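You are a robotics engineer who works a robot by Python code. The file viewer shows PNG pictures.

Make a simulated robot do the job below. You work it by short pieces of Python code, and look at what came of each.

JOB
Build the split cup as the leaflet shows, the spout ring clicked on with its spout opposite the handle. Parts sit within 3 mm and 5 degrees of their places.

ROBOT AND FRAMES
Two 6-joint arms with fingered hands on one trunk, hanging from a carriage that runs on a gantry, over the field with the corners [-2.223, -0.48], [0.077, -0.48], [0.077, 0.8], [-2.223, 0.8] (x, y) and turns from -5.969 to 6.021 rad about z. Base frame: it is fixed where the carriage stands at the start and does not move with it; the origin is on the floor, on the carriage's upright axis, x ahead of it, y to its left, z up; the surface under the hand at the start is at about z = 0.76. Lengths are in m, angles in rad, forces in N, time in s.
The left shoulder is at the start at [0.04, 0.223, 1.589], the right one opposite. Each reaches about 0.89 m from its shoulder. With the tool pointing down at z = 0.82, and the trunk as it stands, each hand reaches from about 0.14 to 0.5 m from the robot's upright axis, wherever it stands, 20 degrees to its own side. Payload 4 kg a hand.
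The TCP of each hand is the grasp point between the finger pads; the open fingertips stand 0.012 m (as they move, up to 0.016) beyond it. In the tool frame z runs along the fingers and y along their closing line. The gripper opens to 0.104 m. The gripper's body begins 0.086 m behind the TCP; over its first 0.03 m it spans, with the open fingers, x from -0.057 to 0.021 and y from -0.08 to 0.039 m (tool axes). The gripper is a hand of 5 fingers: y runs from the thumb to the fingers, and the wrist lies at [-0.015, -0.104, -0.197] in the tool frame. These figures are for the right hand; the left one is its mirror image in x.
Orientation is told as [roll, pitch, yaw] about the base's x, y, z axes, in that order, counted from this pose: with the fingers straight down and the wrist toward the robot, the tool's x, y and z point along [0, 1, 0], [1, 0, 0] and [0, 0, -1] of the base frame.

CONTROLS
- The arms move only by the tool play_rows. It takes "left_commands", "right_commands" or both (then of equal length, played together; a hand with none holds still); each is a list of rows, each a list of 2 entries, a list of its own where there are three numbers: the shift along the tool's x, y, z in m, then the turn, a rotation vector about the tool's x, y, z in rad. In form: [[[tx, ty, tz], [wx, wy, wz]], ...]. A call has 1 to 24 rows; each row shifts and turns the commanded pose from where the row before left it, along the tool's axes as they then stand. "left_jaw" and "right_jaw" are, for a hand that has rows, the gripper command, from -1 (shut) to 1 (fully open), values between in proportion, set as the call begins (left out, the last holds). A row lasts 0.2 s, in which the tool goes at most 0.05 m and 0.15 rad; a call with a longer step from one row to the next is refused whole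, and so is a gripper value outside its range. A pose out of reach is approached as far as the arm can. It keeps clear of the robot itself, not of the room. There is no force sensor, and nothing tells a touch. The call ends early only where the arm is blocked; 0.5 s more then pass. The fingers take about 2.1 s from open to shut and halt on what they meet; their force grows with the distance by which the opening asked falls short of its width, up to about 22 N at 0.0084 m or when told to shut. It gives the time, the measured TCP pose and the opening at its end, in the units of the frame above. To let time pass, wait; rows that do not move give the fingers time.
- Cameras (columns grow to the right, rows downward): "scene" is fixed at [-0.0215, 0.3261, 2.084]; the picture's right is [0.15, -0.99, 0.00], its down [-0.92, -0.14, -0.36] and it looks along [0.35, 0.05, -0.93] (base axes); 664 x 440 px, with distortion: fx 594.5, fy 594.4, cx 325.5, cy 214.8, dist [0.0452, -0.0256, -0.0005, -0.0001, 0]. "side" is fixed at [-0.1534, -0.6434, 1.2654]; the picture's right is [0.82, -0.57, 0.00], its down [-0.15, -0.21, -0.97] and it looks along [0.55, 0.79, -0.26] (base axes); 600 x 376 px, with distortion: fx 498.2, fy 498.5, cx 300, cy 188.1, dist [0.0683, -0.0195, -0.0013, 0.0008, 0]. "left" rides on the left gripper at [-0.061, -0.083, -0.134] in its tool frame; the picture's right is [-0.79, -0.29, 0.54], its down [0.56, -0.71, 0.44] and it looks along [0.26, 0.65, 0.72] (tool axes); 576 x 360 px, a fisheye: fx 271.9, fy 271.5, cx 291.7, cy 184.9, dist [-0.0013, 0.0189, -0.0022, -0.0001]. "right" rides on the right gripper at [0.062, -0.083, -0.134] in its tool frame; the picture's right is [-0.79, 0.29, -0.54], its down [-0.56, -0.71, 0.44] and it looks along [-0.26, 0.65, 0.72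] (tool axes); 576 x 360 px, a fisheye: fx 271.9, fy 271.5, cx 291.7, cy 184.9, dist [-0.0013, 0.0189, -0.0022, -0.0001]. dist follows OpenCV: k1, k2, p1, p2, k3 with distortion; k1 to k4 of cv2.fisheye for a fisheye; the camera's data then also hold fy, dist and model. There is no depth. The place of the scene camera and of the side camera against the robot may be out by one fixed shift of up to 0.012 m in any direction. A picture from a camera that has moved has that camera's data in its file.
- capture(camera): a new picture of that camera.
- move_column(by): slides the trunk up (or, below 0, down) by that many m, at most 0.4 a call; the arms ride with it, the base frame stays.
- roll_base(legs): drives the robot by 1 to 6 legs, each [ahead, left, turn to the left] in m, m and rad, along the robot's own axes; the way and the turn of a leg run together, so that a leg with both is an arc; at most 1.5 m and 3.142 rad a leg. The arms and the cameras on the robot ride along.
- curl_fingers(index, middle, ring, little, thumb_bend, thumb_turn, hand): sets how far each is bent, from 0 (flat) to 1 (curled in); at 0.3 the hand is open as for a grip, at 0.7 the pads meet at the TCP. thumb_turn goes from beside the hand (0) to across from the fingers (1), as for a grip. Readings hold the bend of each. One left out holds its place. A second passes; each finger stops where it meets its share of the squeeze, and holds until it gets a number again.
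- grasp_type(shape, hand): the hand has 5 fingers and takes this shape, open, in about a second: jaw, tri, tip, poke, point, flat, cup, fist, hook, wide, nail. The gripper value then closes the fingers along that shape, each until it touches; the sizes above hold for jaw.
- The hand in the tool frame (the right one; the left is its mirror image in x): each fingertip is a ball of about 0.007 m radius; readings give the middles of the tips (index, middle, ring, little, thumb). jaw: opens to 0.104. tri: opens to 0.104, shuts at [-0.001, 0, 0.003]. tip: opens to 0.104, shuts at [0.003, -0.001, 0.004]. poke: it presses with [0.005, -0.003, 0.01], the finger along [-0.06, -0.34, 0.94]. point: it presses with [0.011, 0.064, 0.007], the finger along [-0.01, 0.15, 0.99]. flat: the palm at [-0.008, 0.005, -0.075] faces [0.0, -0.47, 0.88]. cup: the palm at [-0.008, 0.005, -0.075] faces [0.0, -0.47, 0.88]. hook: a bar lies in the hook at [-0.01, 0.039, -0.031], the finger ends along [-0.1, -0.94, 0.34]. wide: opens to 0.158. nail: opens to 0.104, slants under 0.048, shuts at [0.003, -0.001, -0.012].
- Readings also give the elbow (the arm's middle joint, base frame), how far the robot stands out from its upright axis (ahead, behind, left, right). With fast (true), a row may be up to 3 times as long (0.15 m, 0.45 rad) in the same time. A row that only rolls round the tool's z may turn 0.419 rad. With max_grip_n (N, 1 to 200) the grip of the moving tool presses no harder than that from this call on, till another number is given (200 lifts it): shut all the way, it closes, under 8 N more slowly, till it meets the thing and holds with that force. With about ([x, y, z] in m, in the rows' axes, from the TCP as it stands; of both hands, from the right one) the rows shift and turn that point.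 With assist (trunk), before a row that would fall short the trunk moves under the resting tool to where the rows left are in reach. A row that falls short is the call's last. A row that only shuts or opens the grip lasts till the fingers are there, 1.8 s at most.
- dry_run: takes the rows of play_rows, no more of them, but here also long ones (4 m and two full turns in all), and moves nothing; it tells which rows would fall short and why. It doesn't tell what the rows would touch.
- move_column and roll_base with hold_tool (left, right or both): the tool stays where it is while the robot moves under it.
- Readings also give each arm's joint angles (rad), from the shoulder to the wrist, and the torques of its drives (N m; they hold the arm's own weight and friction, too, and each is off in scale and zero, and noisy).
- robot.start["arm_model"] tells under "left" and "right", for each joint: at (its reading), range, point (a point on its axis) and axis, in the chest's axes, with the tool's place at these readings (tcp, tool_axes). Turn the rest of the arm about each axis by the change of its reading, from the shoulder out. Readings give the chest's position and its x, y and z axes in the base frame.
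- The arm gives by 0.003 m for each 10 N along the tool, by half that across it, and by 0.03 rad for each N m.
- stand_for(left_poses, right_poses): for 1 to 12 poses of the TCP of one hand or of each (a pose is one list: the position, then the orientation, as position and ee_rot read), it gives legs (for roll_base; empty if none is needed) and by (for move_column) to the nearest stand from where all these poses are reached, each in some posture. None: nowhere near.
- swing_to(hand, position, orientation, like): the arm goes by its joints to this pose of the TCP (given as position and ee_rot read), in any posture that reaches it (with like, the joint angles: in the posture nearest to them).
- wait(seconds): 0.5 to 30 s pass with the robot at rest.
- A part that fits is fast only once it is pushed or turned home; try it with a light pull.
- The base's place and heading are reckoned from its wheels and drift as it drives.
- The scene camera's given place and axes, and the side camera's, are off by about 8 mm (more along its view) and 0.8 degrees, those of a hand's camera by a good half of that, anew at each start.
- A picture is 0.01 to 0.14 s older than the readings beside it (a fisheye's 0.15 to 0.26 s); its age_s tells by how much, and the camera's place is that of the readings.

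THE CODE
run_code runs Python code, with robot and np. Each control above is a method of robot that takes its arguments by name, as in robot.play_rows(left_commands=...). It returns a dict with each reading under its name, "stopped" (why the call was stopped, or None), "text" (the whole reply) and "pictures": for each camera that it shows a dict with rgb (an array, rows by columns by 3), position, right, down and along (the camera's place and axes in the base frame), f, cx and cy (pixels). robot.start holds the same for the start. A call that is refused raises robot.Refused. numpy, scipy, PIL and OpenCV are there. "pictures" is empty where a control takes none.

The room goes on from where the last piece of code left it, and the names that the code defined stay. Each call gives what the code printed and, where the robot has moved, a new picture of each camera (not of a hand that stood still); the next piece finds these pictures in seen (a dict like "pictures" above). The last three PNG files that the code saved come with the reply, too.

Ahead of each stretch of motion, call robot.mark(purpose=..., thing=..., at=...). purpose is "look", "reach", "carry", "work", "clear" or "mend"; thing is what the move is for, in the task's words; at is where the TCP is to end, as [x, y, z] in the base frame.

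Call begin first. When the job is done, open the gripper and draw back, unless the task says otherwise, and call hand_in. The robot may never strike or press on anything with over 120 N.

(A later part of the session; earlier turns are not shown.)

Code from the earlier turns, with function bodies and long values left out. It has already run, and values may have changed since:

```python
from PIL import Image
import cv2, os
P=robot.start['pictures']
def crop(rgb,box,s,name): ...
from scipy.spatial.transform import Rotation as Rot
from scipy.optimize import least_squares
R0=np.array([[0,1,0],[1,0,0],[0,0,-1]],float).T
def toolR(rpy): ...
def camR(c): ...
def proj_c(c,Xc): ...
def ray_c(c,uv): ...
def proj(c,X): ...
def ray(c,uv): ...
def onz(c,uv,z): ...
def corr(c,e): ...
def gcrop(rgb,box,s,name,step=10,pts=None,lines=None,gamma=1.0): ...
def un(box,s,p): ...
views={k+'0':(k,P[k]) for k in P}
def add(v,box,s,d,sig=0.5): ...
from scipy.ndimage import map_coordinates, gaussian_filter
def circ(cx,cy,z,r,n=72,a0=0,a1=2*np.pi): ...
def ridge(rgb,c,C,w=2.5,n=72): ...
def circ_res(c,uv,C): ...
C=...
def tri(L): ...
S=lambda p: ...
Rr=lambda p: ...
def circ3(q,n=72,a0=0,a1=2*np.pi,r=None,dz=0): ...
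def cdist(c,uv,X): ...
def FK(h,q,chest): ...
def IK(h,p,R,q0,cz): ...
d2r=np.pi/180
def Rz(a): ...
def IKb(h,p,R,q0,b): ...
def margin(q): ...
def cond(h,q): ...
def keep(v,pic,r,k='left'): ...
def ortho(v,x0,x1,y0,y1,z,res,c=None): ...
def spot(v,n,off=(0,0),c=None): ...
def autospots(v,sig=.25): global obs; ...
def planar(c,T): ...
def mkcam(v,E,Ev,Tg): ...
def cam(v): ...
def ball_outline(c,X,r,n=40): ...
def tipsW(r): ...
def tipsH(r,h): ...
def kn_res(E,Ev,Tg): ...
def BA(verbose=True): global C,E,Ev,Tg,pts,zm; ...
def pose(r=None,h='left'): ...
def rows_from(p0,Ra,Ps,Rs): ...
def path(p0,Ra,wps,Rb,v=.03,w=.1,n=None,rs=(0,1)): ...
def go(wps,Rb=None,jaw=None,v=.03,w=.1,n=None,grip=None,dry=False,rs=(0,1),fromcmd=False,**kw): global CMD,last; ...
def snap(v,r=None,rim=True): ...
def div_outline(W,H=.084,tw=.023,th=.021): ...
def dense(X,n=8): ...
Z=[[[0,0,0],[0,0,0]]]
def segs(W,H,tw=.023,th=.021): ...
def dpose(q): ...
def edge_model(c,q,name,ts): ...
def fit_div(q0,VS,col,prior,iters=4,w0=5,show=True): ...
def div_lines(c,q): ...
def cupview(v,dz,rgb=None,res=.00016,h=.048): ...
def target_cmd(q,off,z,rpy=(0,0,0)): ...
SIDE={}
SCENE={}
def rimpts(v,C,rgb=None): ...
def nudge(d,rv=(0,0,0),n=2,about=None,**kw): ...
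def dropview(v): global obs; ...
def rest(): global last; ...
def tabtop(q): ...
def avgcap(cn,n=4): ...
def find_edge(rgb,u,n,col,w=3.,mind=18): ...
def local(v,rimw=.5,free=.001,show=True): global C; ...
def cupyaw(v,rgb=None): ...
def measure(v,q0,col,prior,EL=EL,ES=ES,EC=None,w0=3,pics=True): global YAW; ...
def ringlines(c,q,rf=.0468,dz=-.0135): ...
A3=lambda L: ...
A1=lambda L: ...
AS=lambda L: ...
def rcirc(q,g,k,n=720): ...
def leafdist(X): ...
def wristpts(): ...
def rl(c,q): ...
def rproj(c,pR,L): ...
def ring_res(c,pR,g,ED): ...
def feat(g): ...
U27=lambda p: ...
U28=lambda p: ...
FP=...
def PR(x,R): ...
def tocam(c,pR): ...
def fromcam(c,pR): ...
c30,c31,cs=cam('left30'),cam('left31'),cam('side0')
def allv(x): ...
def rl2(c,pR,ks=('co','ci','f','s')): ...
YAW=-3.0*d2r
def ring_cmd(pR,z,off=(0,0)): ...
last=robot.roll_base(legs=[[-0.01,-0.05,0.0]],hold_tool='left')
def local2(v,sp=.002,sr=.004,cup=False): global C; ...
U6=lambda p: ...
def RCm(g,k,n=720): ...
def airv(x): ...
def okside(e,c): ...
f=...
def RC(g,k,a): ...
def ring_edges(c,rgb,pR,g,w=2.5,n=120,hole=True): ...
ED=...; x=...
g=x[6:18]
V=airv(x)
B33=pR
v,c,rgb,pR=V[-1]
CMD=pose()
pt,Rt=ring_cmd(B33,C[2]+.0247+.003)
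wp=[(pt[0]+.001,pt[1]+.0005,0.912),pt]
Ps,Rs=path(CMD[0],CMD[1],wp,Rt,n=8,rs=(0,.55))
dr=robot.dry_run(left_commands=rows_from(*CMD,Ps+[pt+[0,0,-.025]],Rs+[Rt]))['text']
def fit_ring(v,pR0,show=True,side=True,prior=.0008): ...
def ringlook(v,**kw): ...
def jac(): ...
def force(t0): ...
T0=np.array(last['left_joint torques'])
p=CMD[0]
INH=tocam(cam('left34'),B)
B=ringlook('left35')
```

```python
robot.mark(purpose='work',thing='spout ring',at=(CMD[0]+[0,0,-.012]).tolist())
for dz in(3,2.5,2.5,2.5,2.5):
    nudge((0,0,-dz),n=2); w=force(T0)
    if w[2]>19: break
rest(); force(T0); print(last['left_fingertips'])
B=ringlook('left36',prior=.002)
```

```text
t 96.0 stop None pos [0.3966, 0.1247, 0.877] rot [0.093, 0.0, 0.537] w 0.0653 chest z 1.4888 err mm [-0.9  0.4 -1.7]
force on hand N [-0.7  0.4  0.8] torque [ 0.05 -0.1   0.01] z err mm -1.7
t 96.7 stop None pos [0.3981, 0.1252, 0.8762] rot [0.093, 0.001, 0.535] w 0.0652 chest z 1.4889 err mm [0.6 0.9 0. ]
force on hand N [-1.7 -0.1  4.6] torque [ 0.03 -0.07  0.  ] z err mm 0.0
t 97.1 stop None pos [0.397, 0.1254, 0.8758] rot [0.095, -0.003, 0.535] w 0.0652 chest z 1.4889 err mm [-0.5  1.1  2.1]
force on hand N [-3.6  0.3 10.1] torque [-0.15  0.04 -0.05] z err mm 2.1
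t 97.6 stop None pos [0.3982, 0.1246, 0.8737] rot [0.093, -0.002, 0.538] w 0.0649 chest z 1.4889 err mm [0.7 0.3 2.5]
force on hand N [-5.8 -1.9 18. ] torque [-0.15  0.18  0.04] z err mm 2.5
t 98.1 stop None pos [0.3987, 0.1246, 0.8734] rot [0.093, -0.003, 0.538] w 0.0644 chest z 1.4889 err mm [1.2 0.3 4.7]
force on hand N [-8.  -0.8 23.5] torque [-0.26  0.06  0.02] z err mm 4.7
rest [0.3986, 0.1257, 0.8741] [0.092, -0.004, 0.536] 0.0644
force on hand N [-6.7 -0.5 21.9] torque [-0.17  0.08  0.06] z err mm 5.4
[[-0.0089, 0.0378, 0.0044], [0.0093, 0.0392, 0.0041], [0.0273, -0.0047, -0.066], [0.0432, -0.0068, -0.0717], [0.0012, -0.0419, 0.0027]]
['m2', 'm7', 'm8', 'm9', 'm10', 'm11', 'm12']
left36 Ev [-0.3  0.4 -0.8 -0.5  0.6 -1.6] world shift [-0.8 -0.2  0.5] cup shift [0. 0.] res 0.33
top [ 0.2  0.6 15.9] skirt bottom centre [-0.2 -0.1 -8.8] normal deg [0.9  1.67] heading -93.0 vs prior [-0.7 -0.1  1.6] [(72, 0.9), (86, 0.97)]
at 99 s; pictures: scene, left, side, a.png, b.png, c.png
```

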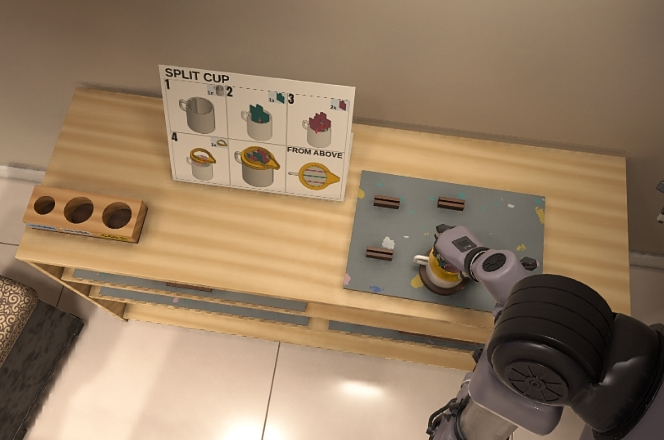

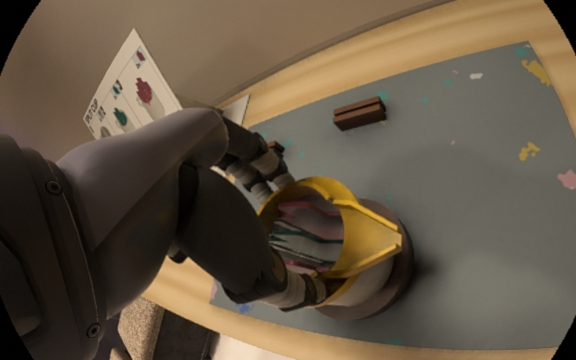

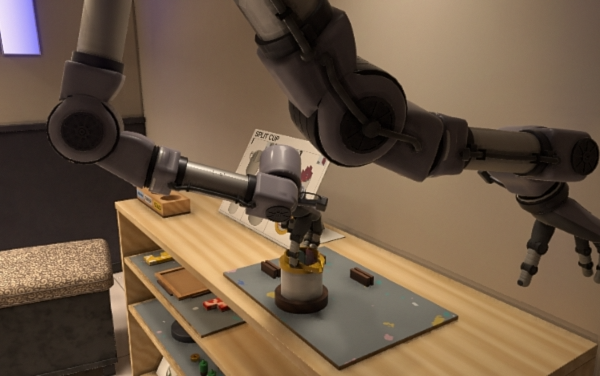

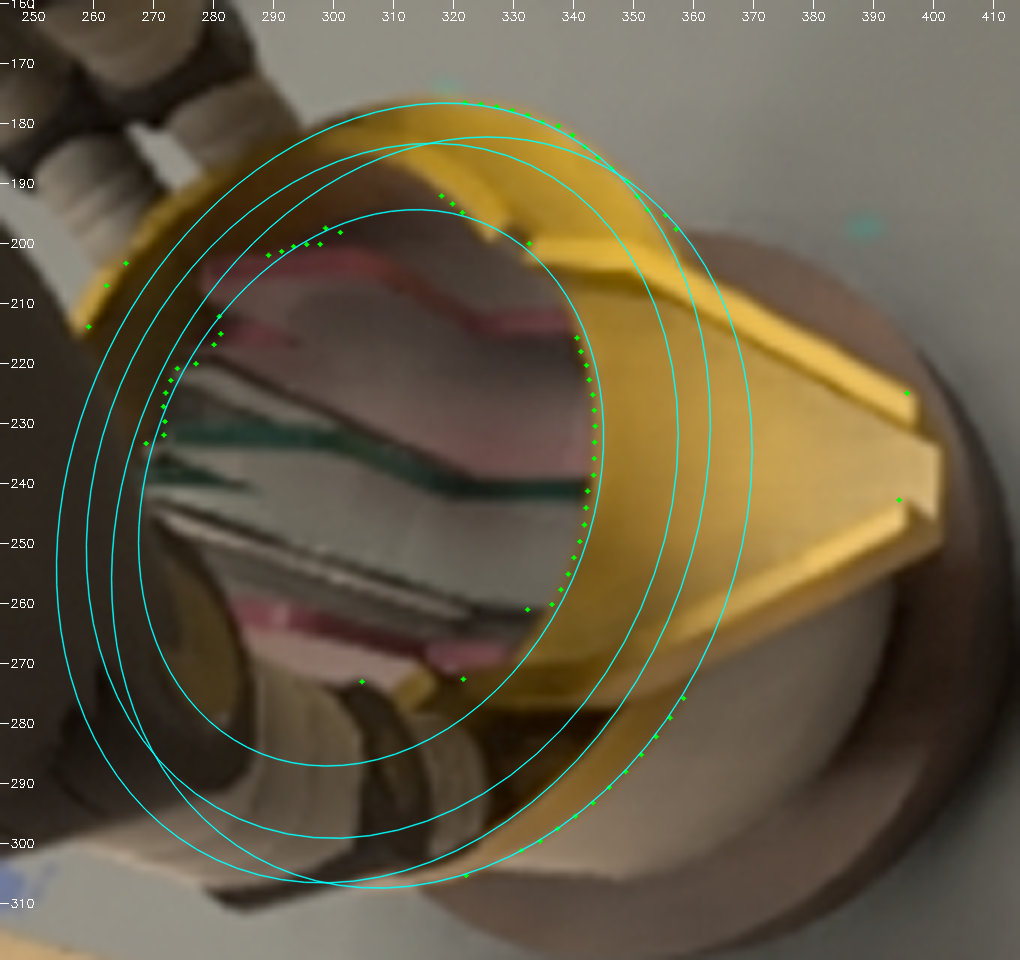

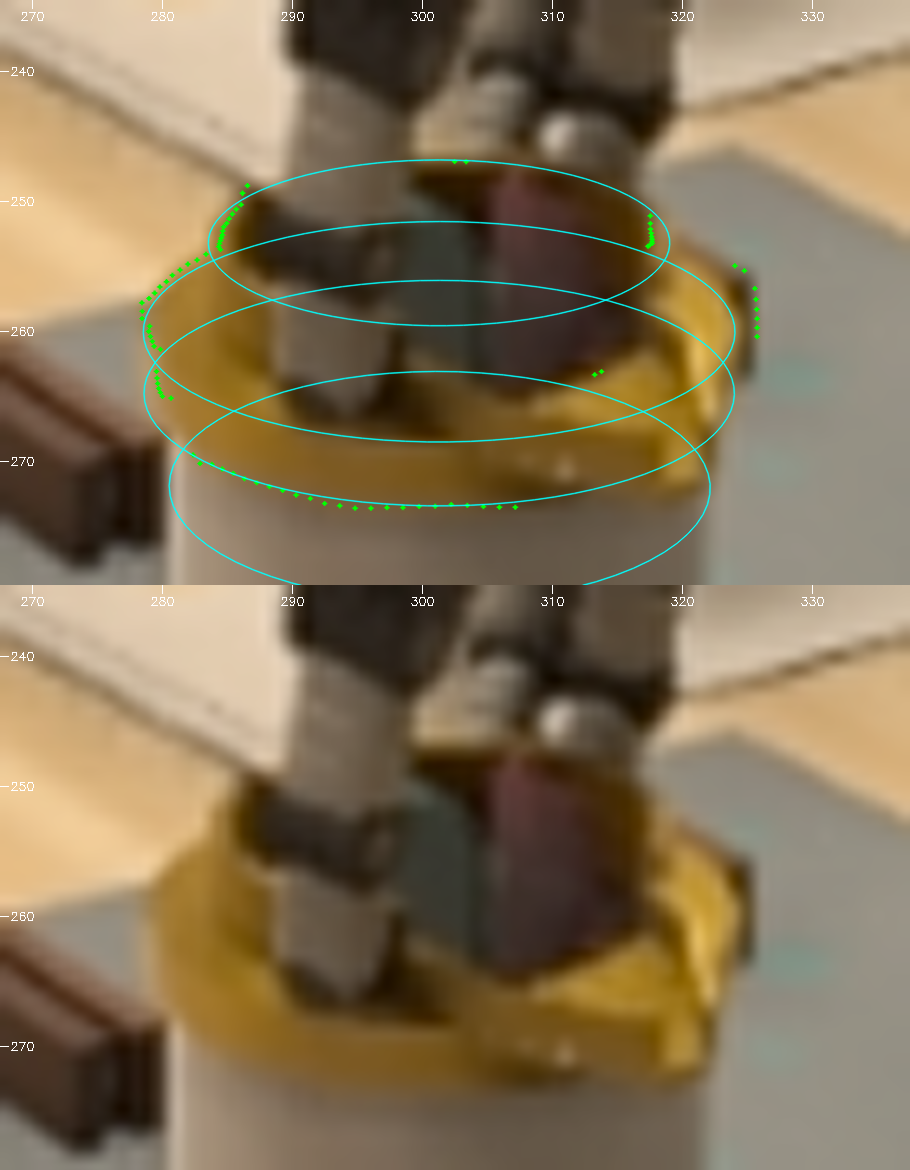

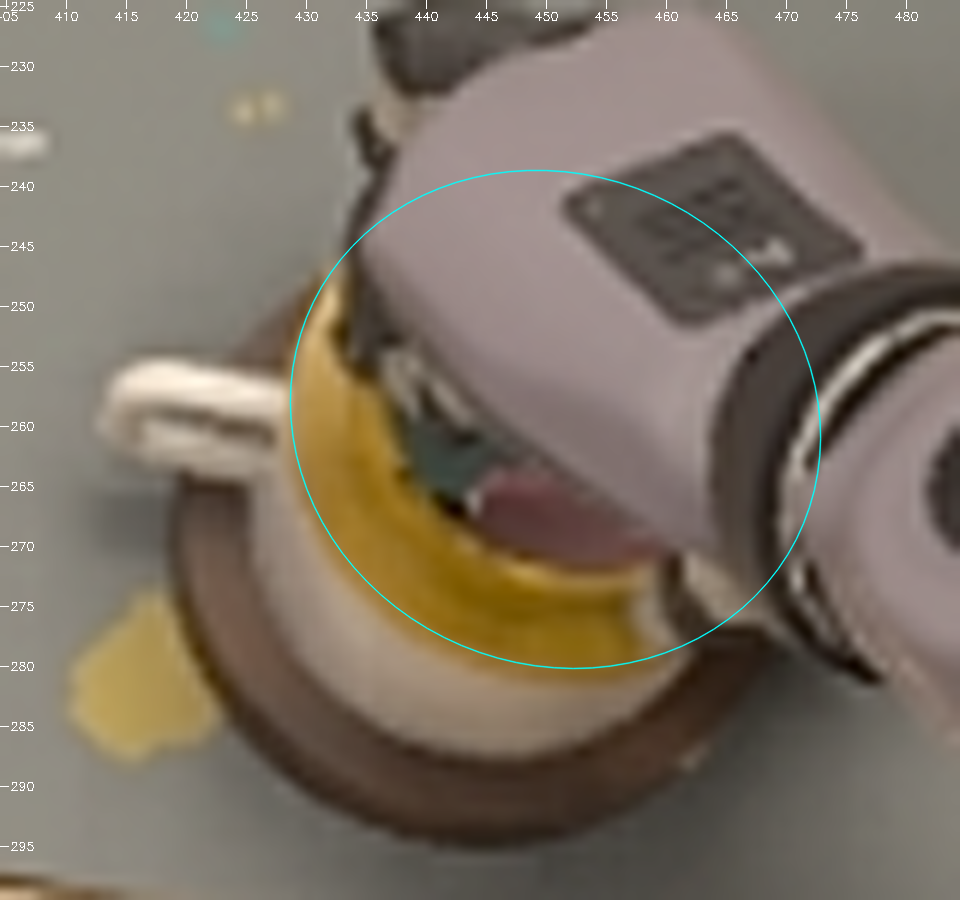

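```python
robot.mark(purpose='work',thing='spout ring',at=(CMD[0]+[0,0,.0135]).tolist())
nudge((0,0,13.5),n=5); rest(); force(T0); print(last['left_fingertips'])
B=ringlook('left37',prior=.002,show=False)
Image.fromarray(np.hstack([gcrop(views[u][1]['rgb'],(250,165,420,335),4,None,gamma=.6) for u in('left36','left37')])).save('a.png')
Image.fromarray(np.hstack([gcrop(SIDE[u]['rgb'],(270,235,332,318),10,None,gamma=.7,step=5) for u in('left36','left37')])).save('b.png')
Image.fromarray(np.hstack([gcrop(SCENE[u]['rgb'],(405,235,470,300),10,None,gamma=.8,step=5) for u in('left36','left37')])).save('c.png')
```

```text
t 99.9 stop None pos [0.3962, 0.1244, 0.8814] rot [0.092, 0.001, 0.534] w 0.0647 chest z 1.4887 err mm [-1.3  0.1 -0.8]
rest [0.3963, 0.1244, 0.8814] [0.092, 0.001, 0.535] 0.0646
force on hand N [-0.9 -0.1 -0.3] torque [-0.07 -0.07 -0.08] z err mm -0.8
[[-0.0088, 0.038, 0.0045], [0.0093, 0.0392, 0.0041], [0.0273, -0.0047, -0.066], [0.0432, -0.0068, -0.0717], [0.0013, -0.0415, 0.0021]]
['m2', 'm7', 'm8', 'm9', 'm10', 'm11', 'm12']
left37 Ev [0.2 0.1 0.9 1.  0.7 0.5] world shift [ 0.3  0.5 -0.8] cup shift [0. 0.] res 0.31
top [-0.9  0.4 20.6] skirt bottom centre [-1.  -0.1 -4.1] normal deg [0.3  1.14] heading -93.2 vs prior [-0.1 -0.4  0.2] [(78, 1.12), (90, 0.89)]
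at 100 s; pictures: scene, left, side, a.png, b.png, c.png
```

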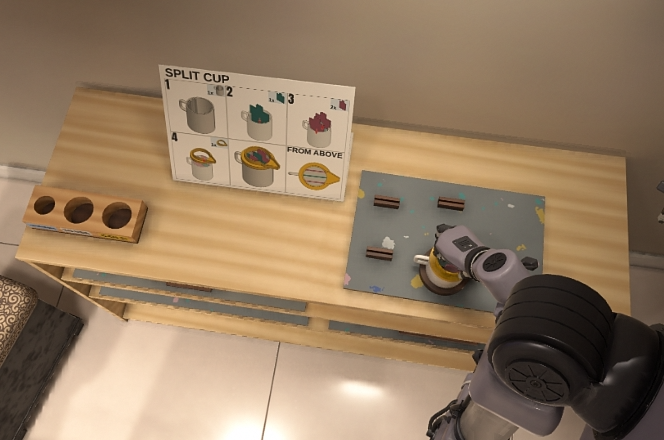

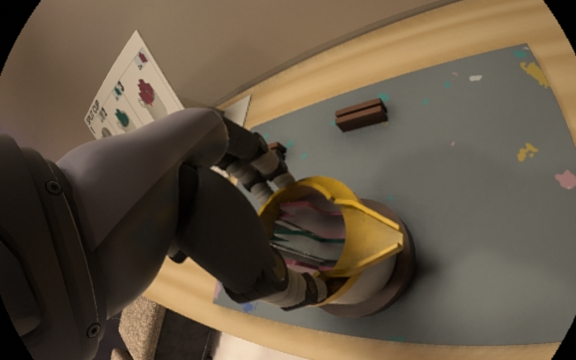

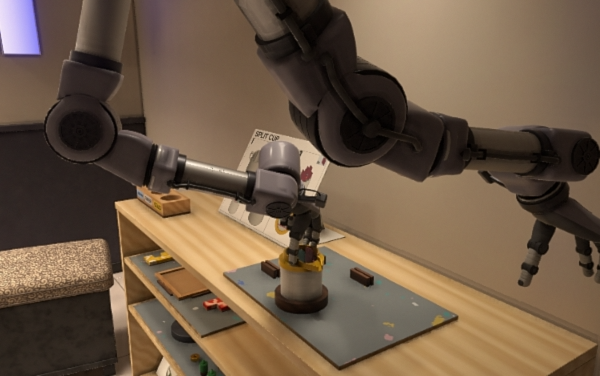

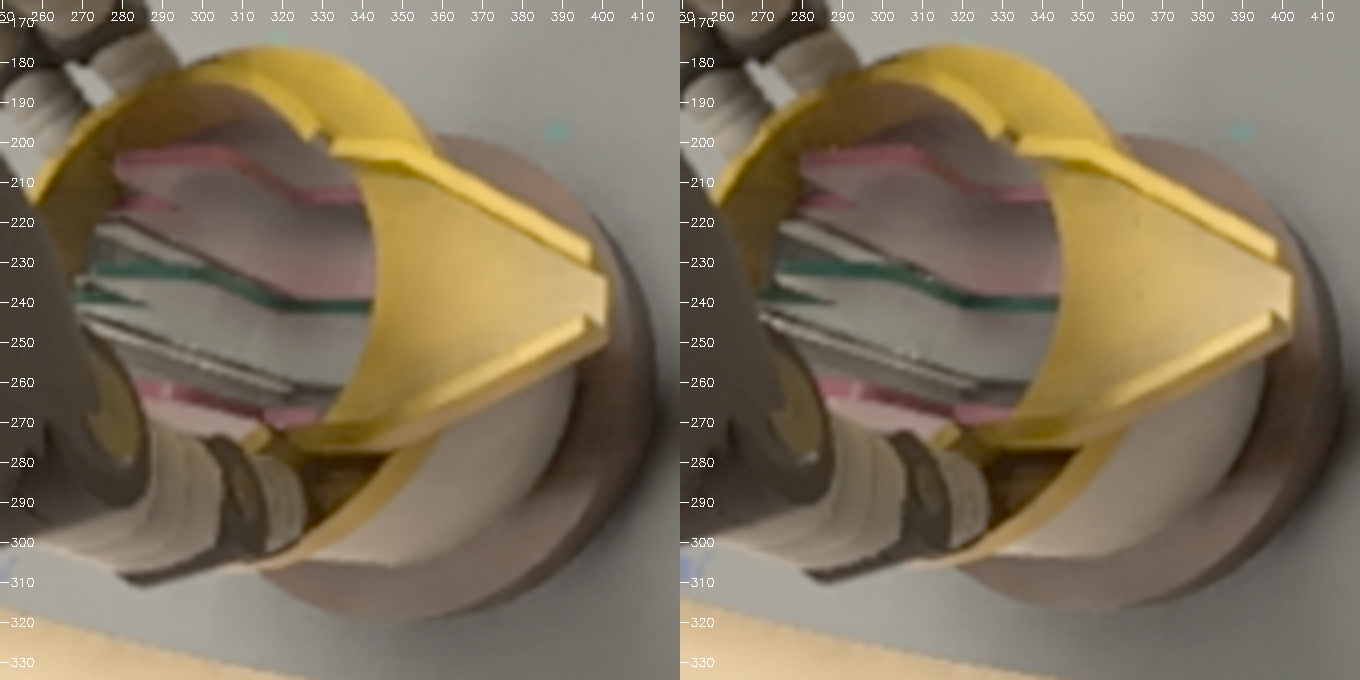

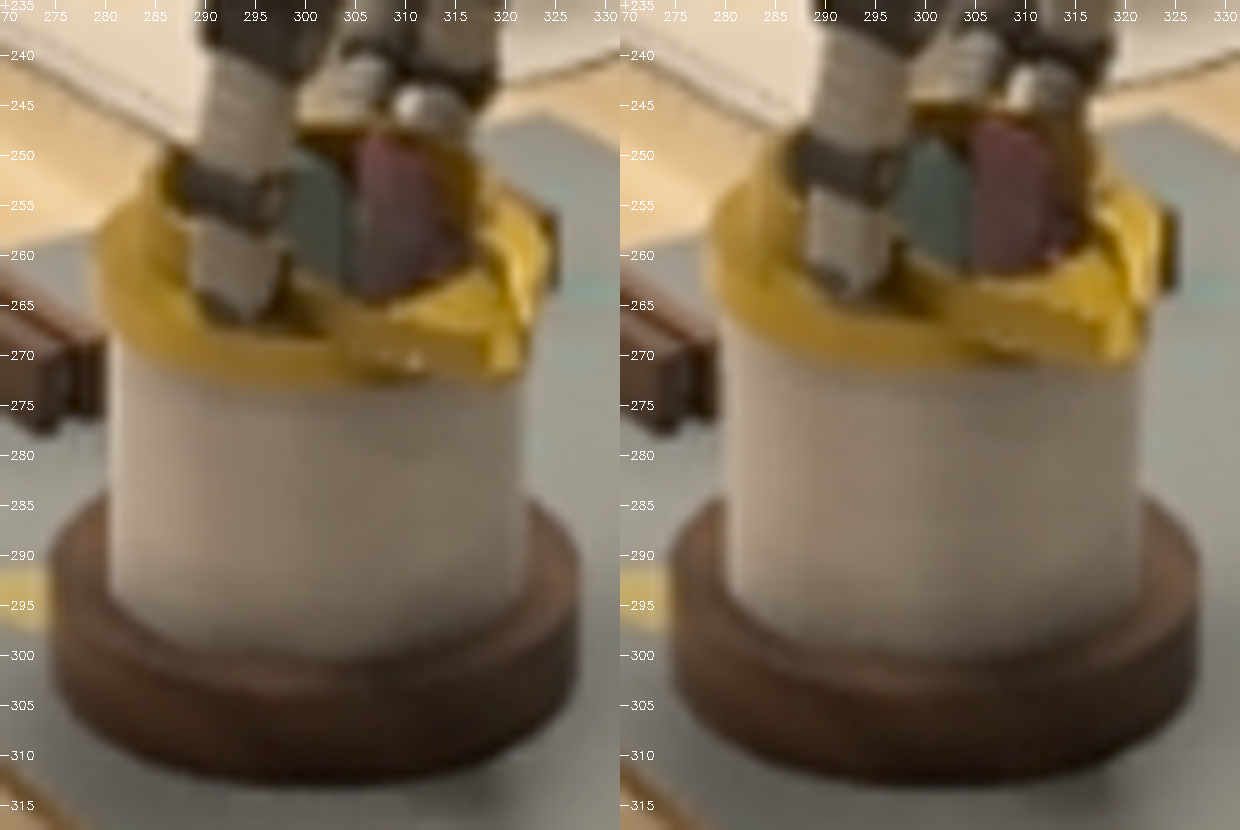

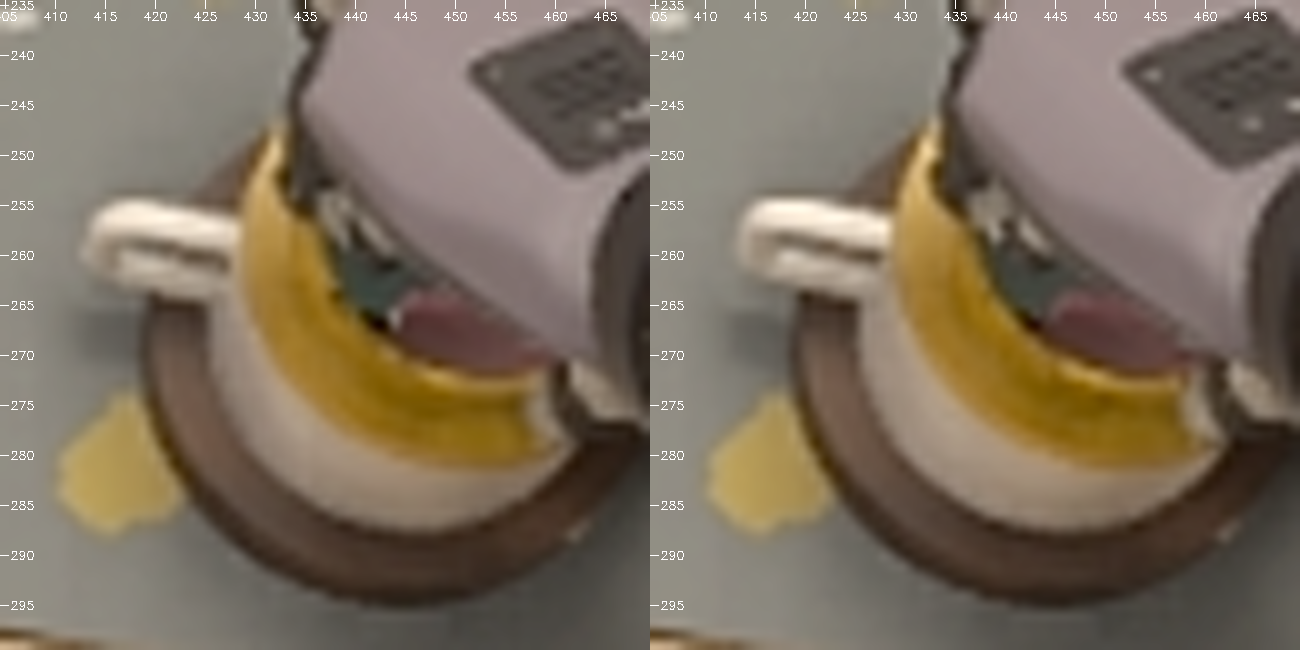

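```python
robot.mark(purpose='carry',thing='split cup',at=(CMD[0]+[0,0,-.006]).tolist())
nudge((.4,0,-6),n=3); force(T0)
p=CMD[0]; end=np.array([0.36,0.20,0.99])
robot.mark(purpose='clear',thing='spout ring',at=end.tolist())
last=robot.play_rows(left_commands=Z,left_jaw=.8); print(last['left_width'],last['left_position'])
wp=[(p[0],p[1],p[2]+.035),(0.385,0.155,0.965),end]; Re=toolR((0,0,0.0))
Ps,Rs=path(CMD[0],CMD[1],wp,Re,v=.02,rs=(.3,1)); dr=robot.dry_run(left_commands=rows_from(*CMD,Ps,Rs))['text']; print(dr)
assert dr.startswith('every')
go(wp,Re,fromcmd=True,v=.02,rs=(.3,1),jaw=1); rest()
v='left38'; keep(v,avgcap('left',3),last); print(autospots(v)); local2(v,sp=.001,sr=.003); SIDE[v]=avgcap('side',4); SCENE[v]=avgcap('scene',4)
c=cam(v); u=proj(c,C[:3])[0].astype(int); print(u)
gcrop(views[v][1]['rgb'],(max(u[0]-75,0),max(u[1]-75,0),min(u[0]+75,576),min(u[1]+75,360)),7,'a.png',gamma=.8)
gcrop(SIDE[v]['rgb'],(268,235,338,318),12,'b.png',gamma=.8,step=5)
gcrop(SCENE[v]['rgb'],(405,225,495,300),12,'c.png',step=5,gamma=.9)
```

```text
t 101.5 stop None pos [0.3982, 0.1247, 0.8757] rot [0.092, 0.001, 0.535] w 0.0646 chest z 1.4888 err mm [ 0.3  0.4 -0.5]
force on hand N [-0.2  0.8  0.1] torque [-0.06 -0.1  -0.03] z err mm -0.5
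0.0937 [0.3963, 0.1238, 0.8748]
every row is in reach
left fingertips at the last pose, as now bent (base frame): [[0.414, 0.19, 0.985], [0.414, 0.21, 0.985], [0.353, 0.226, 1.045], [0.35, 0.242, 1.052], [0.305, 0.2, 0.986]]
t 105.6 stop None pos [0.3603, 0.1996, 0.9887] rot [-0.002, 0.001, 0.0] w 0.1018 chest z 1.4887 err mm [ 0.3 -0.4 -1.3]
rest [0.3596, 0.1993, 0.9889] [0.0, 0.001, 0.001] 0.1018
['m1', 'm2', 'm4', 'm6', 'm7', 'm8', 'm9', 'm10', 'm11', 'm12']
left38 Ev [ 1.4 -0.3  0.3  0.5  3.   0.8] world shift [ 0.  -1.2 -0.8] cup shift [0. 0.] res 0.4
[401 201]
at 106 s; pictures: scene, left, side, a.png, b.png, c.png
```

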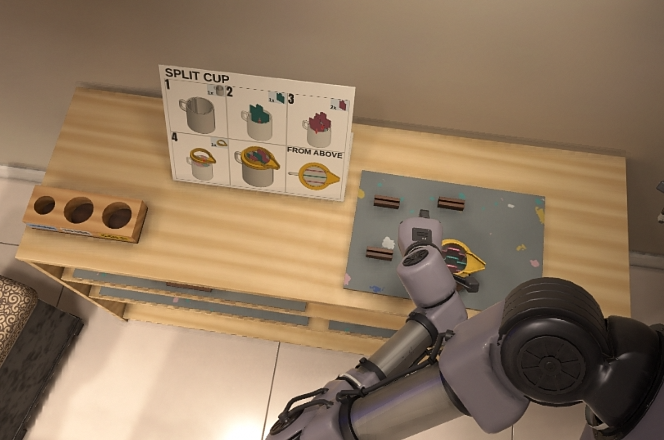

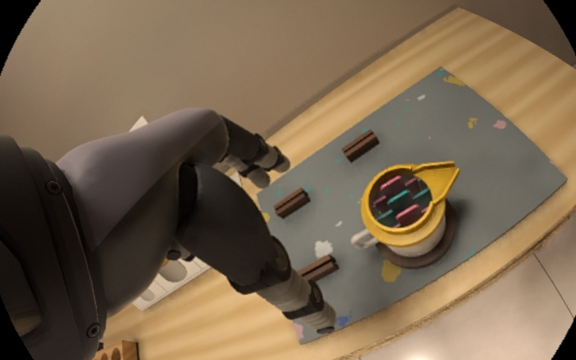

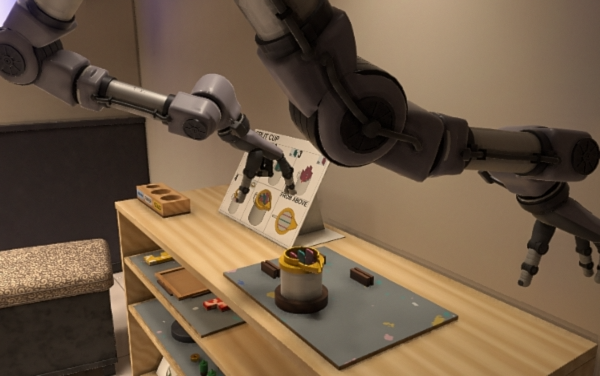

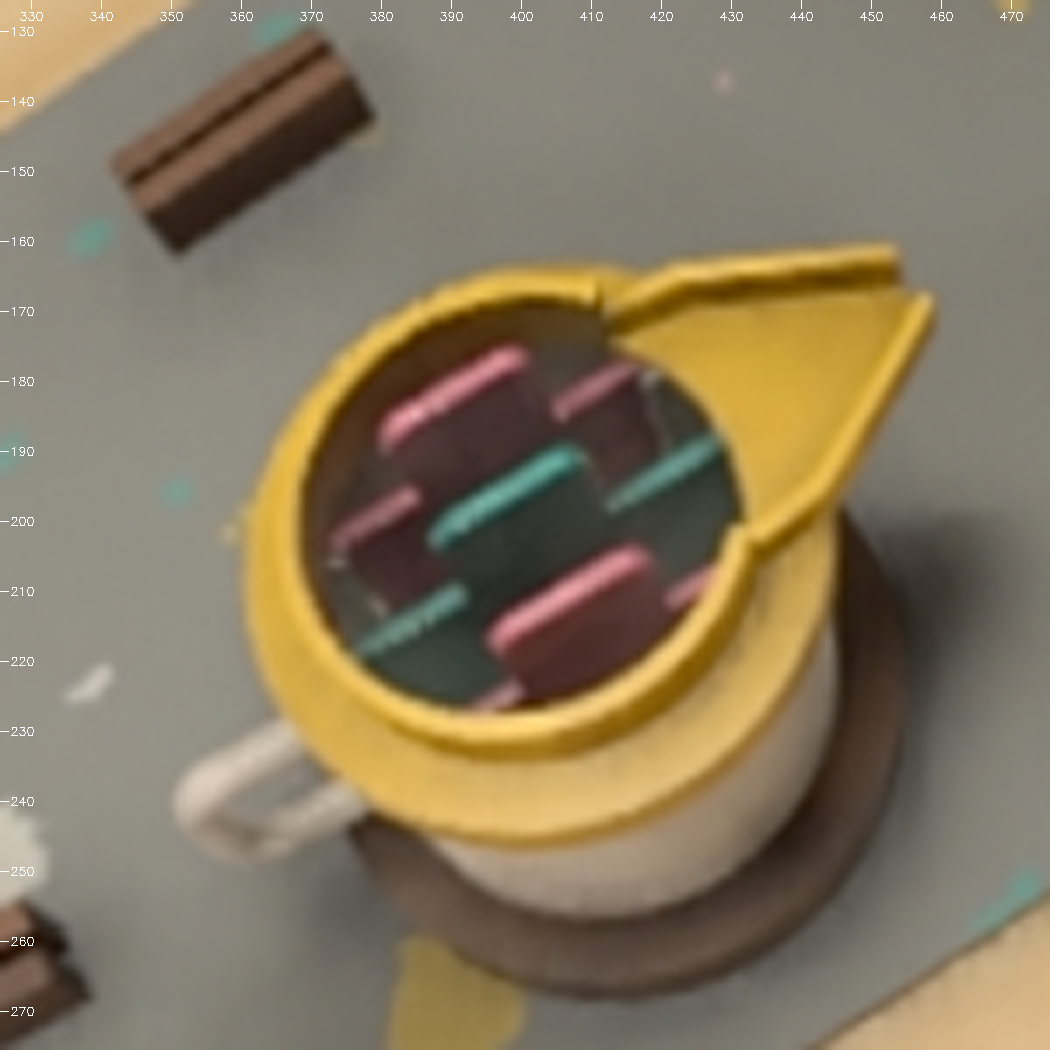

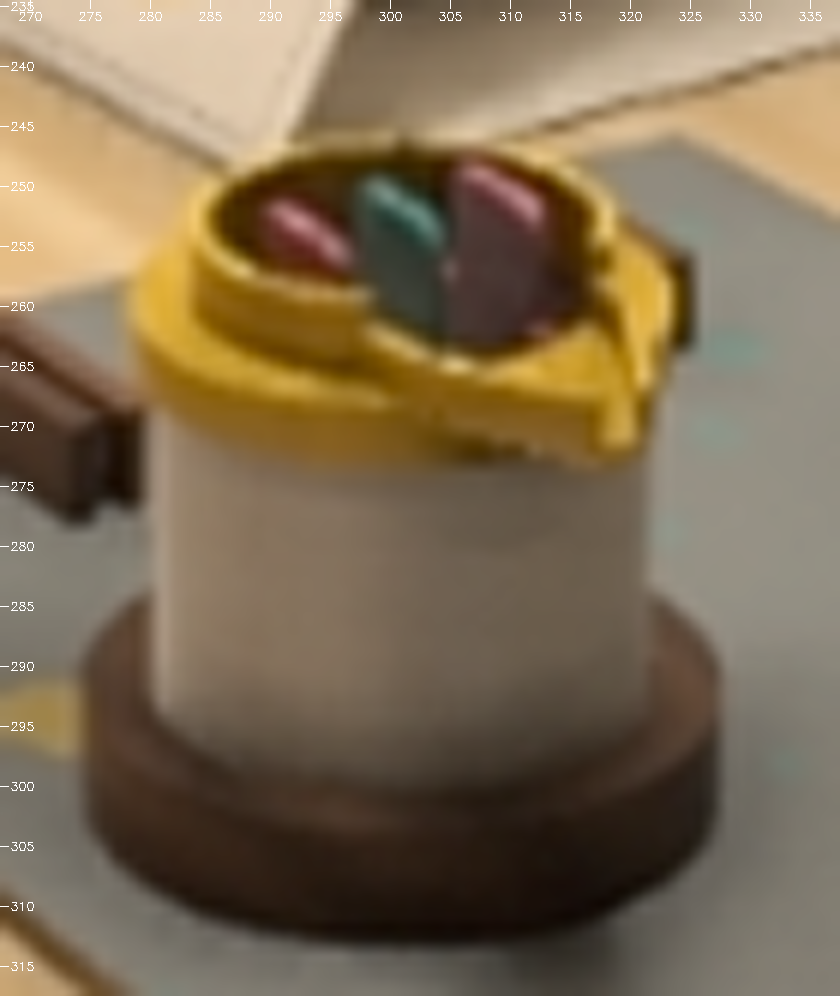

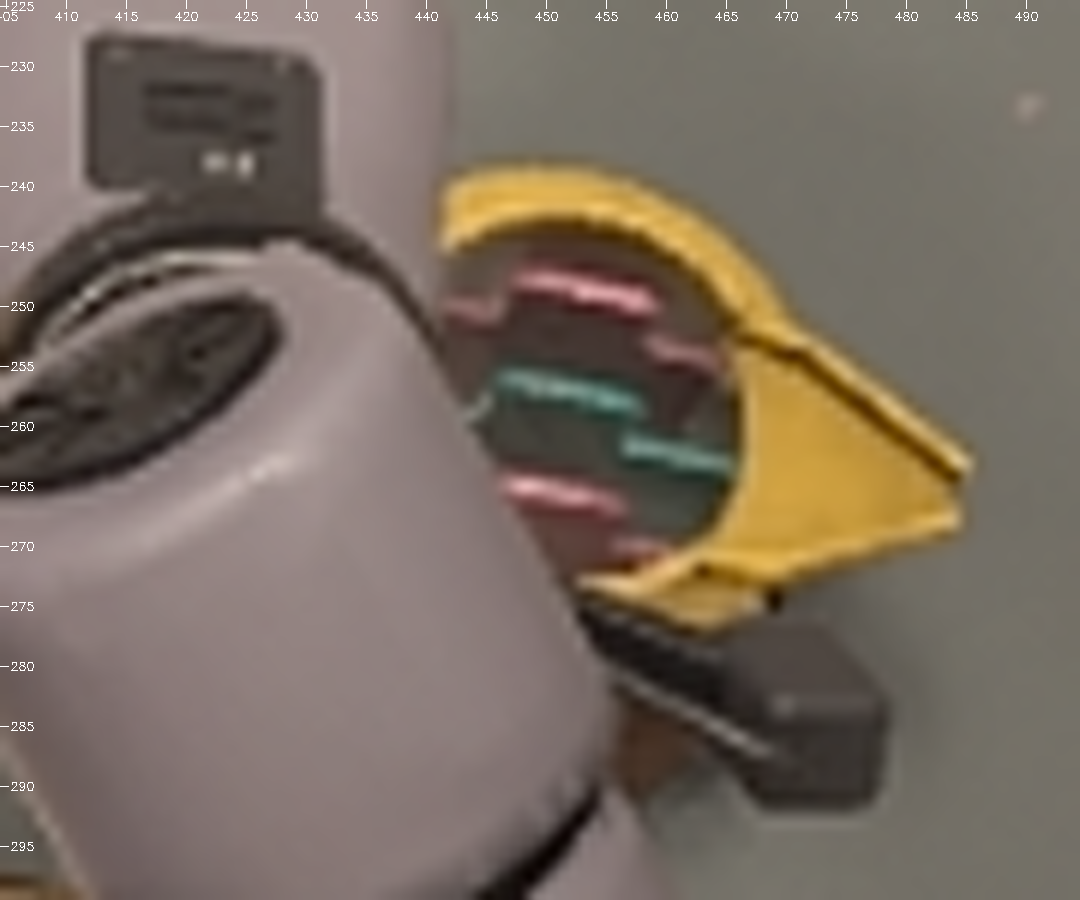

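```python
v='left38'; U7=lambda p:un((326,126),7,p)
FP[v]=dict(tR=U7((893,250)),tL=U7((927,300)))
B=fit_ring(v,(np.array([C[0],C[1],C[2]+.0163]),Rz(YAW-np.pi/2)),prior=.003,show=False)
c=cam(v)
a=onz(c,[U7((365,650)),U7((718,443))],C[2]-.0035); d=a[1]-a[0]; print('green line heading',np.degrees(np.arctan2(d[1],d[0])), 'mid offset from ring centre mm',np.cross(np.r_[d[:2]/np.linalg.norm(d[:2]),0],np.r_[(B[0]-a[0])[:2],0])[2]*1000)
h=onz(c,[U7((200,790))],C[2]-.018)[0]-B[0]; print('handle heading ~',np.degrees(np.arctan2(h[1],h[0])))
US=lambda p:un((268,235),12,p); UC=lambda p:un((405,225),12,p); views['side38']=('side',SIDE[v]); views['scene38']=('scene',SCENE[v])
for nm,l,s_,sc_ in(('far',(455,393),(502,192),(585,290)),('green',(505,497),(400,205),(568,392)),('near',(570,595),(308,230),(560,493))):
    X,e=tri([(v,U7(l)),('side38',US(s_)),('scene38',UC(sc_))]); print(nm,np.round(Rz(YAW).T@(X-np.r_[B[0][:2],C[2]])*1000,1),e)
a=gcrop(P['scene']['rgb'],(0,50,560,330),2,None,step=0); b=gcrop(SCENE[v]['rgb'],(0,50,560,330),2,None,step=0); Image.fromarray(np.vstack([a,b])).save('a.png')
```

```text
top [ 0.2  0.4 15.3] skirt bottom centre [ 0.   0.4 -9.4] normal deg [ 0.45 -0.02] heading -94.9 vs prior [ 0.2  0.4 -1. ] [(109, 0.59), (88, 1.02)]
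green line heading -94.03378682186376 mid offset from ring centre mm 1.3771109723730501
handle heading ~ 88.12550688348081
far [18.6 -0.8 17.2] [0.3, 0.2, 0.2]
green [-1.4  0.4 18.8] [0.4, 0.2, 0.1]
near [-20.1  -0.5  18.8] [0.3, 0.2, 0.1]
at 106 s; pictures: a.png
```

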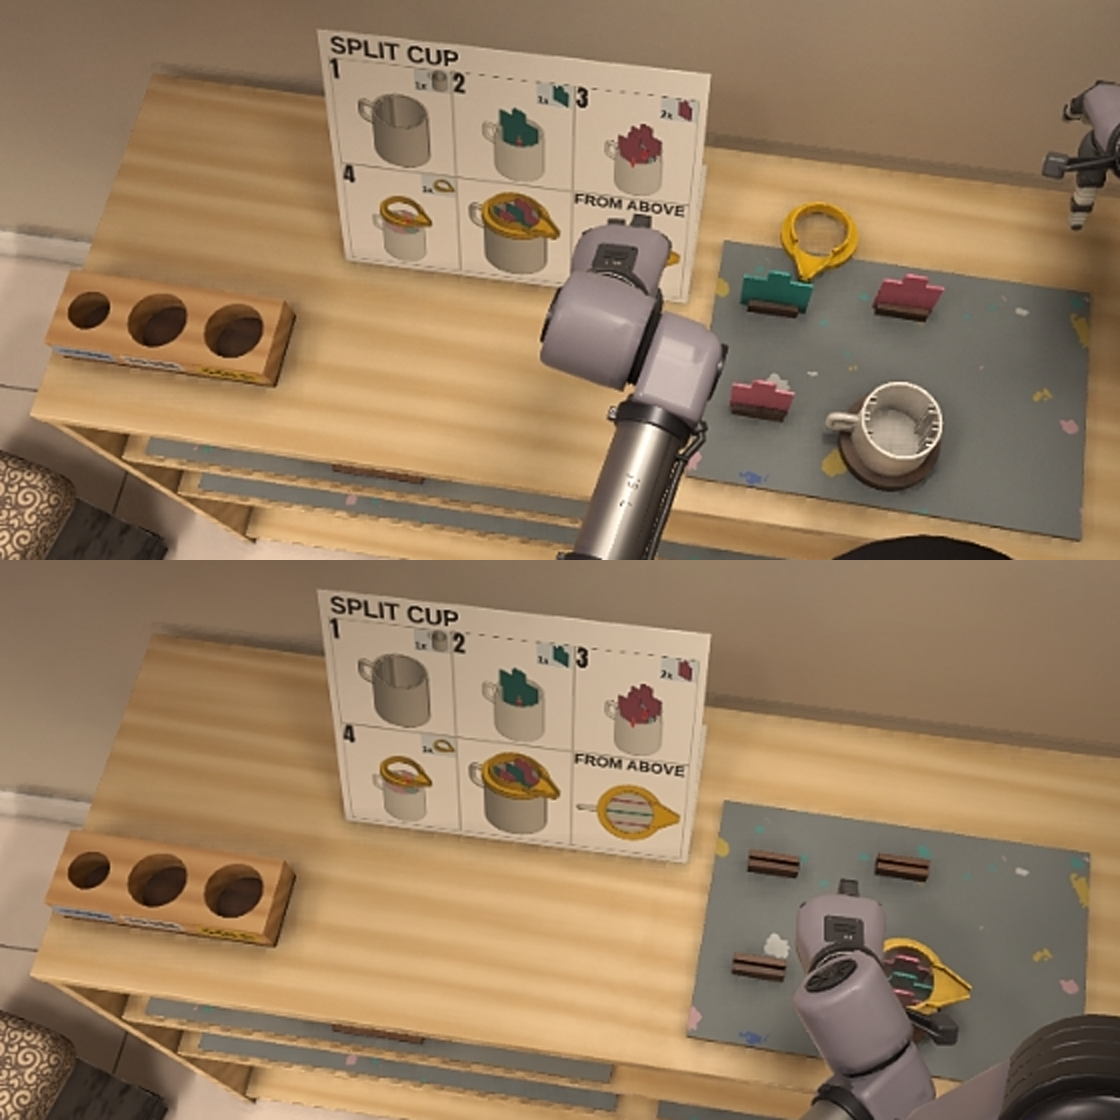

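Request:
hand_in()

```text
Handed in.
```

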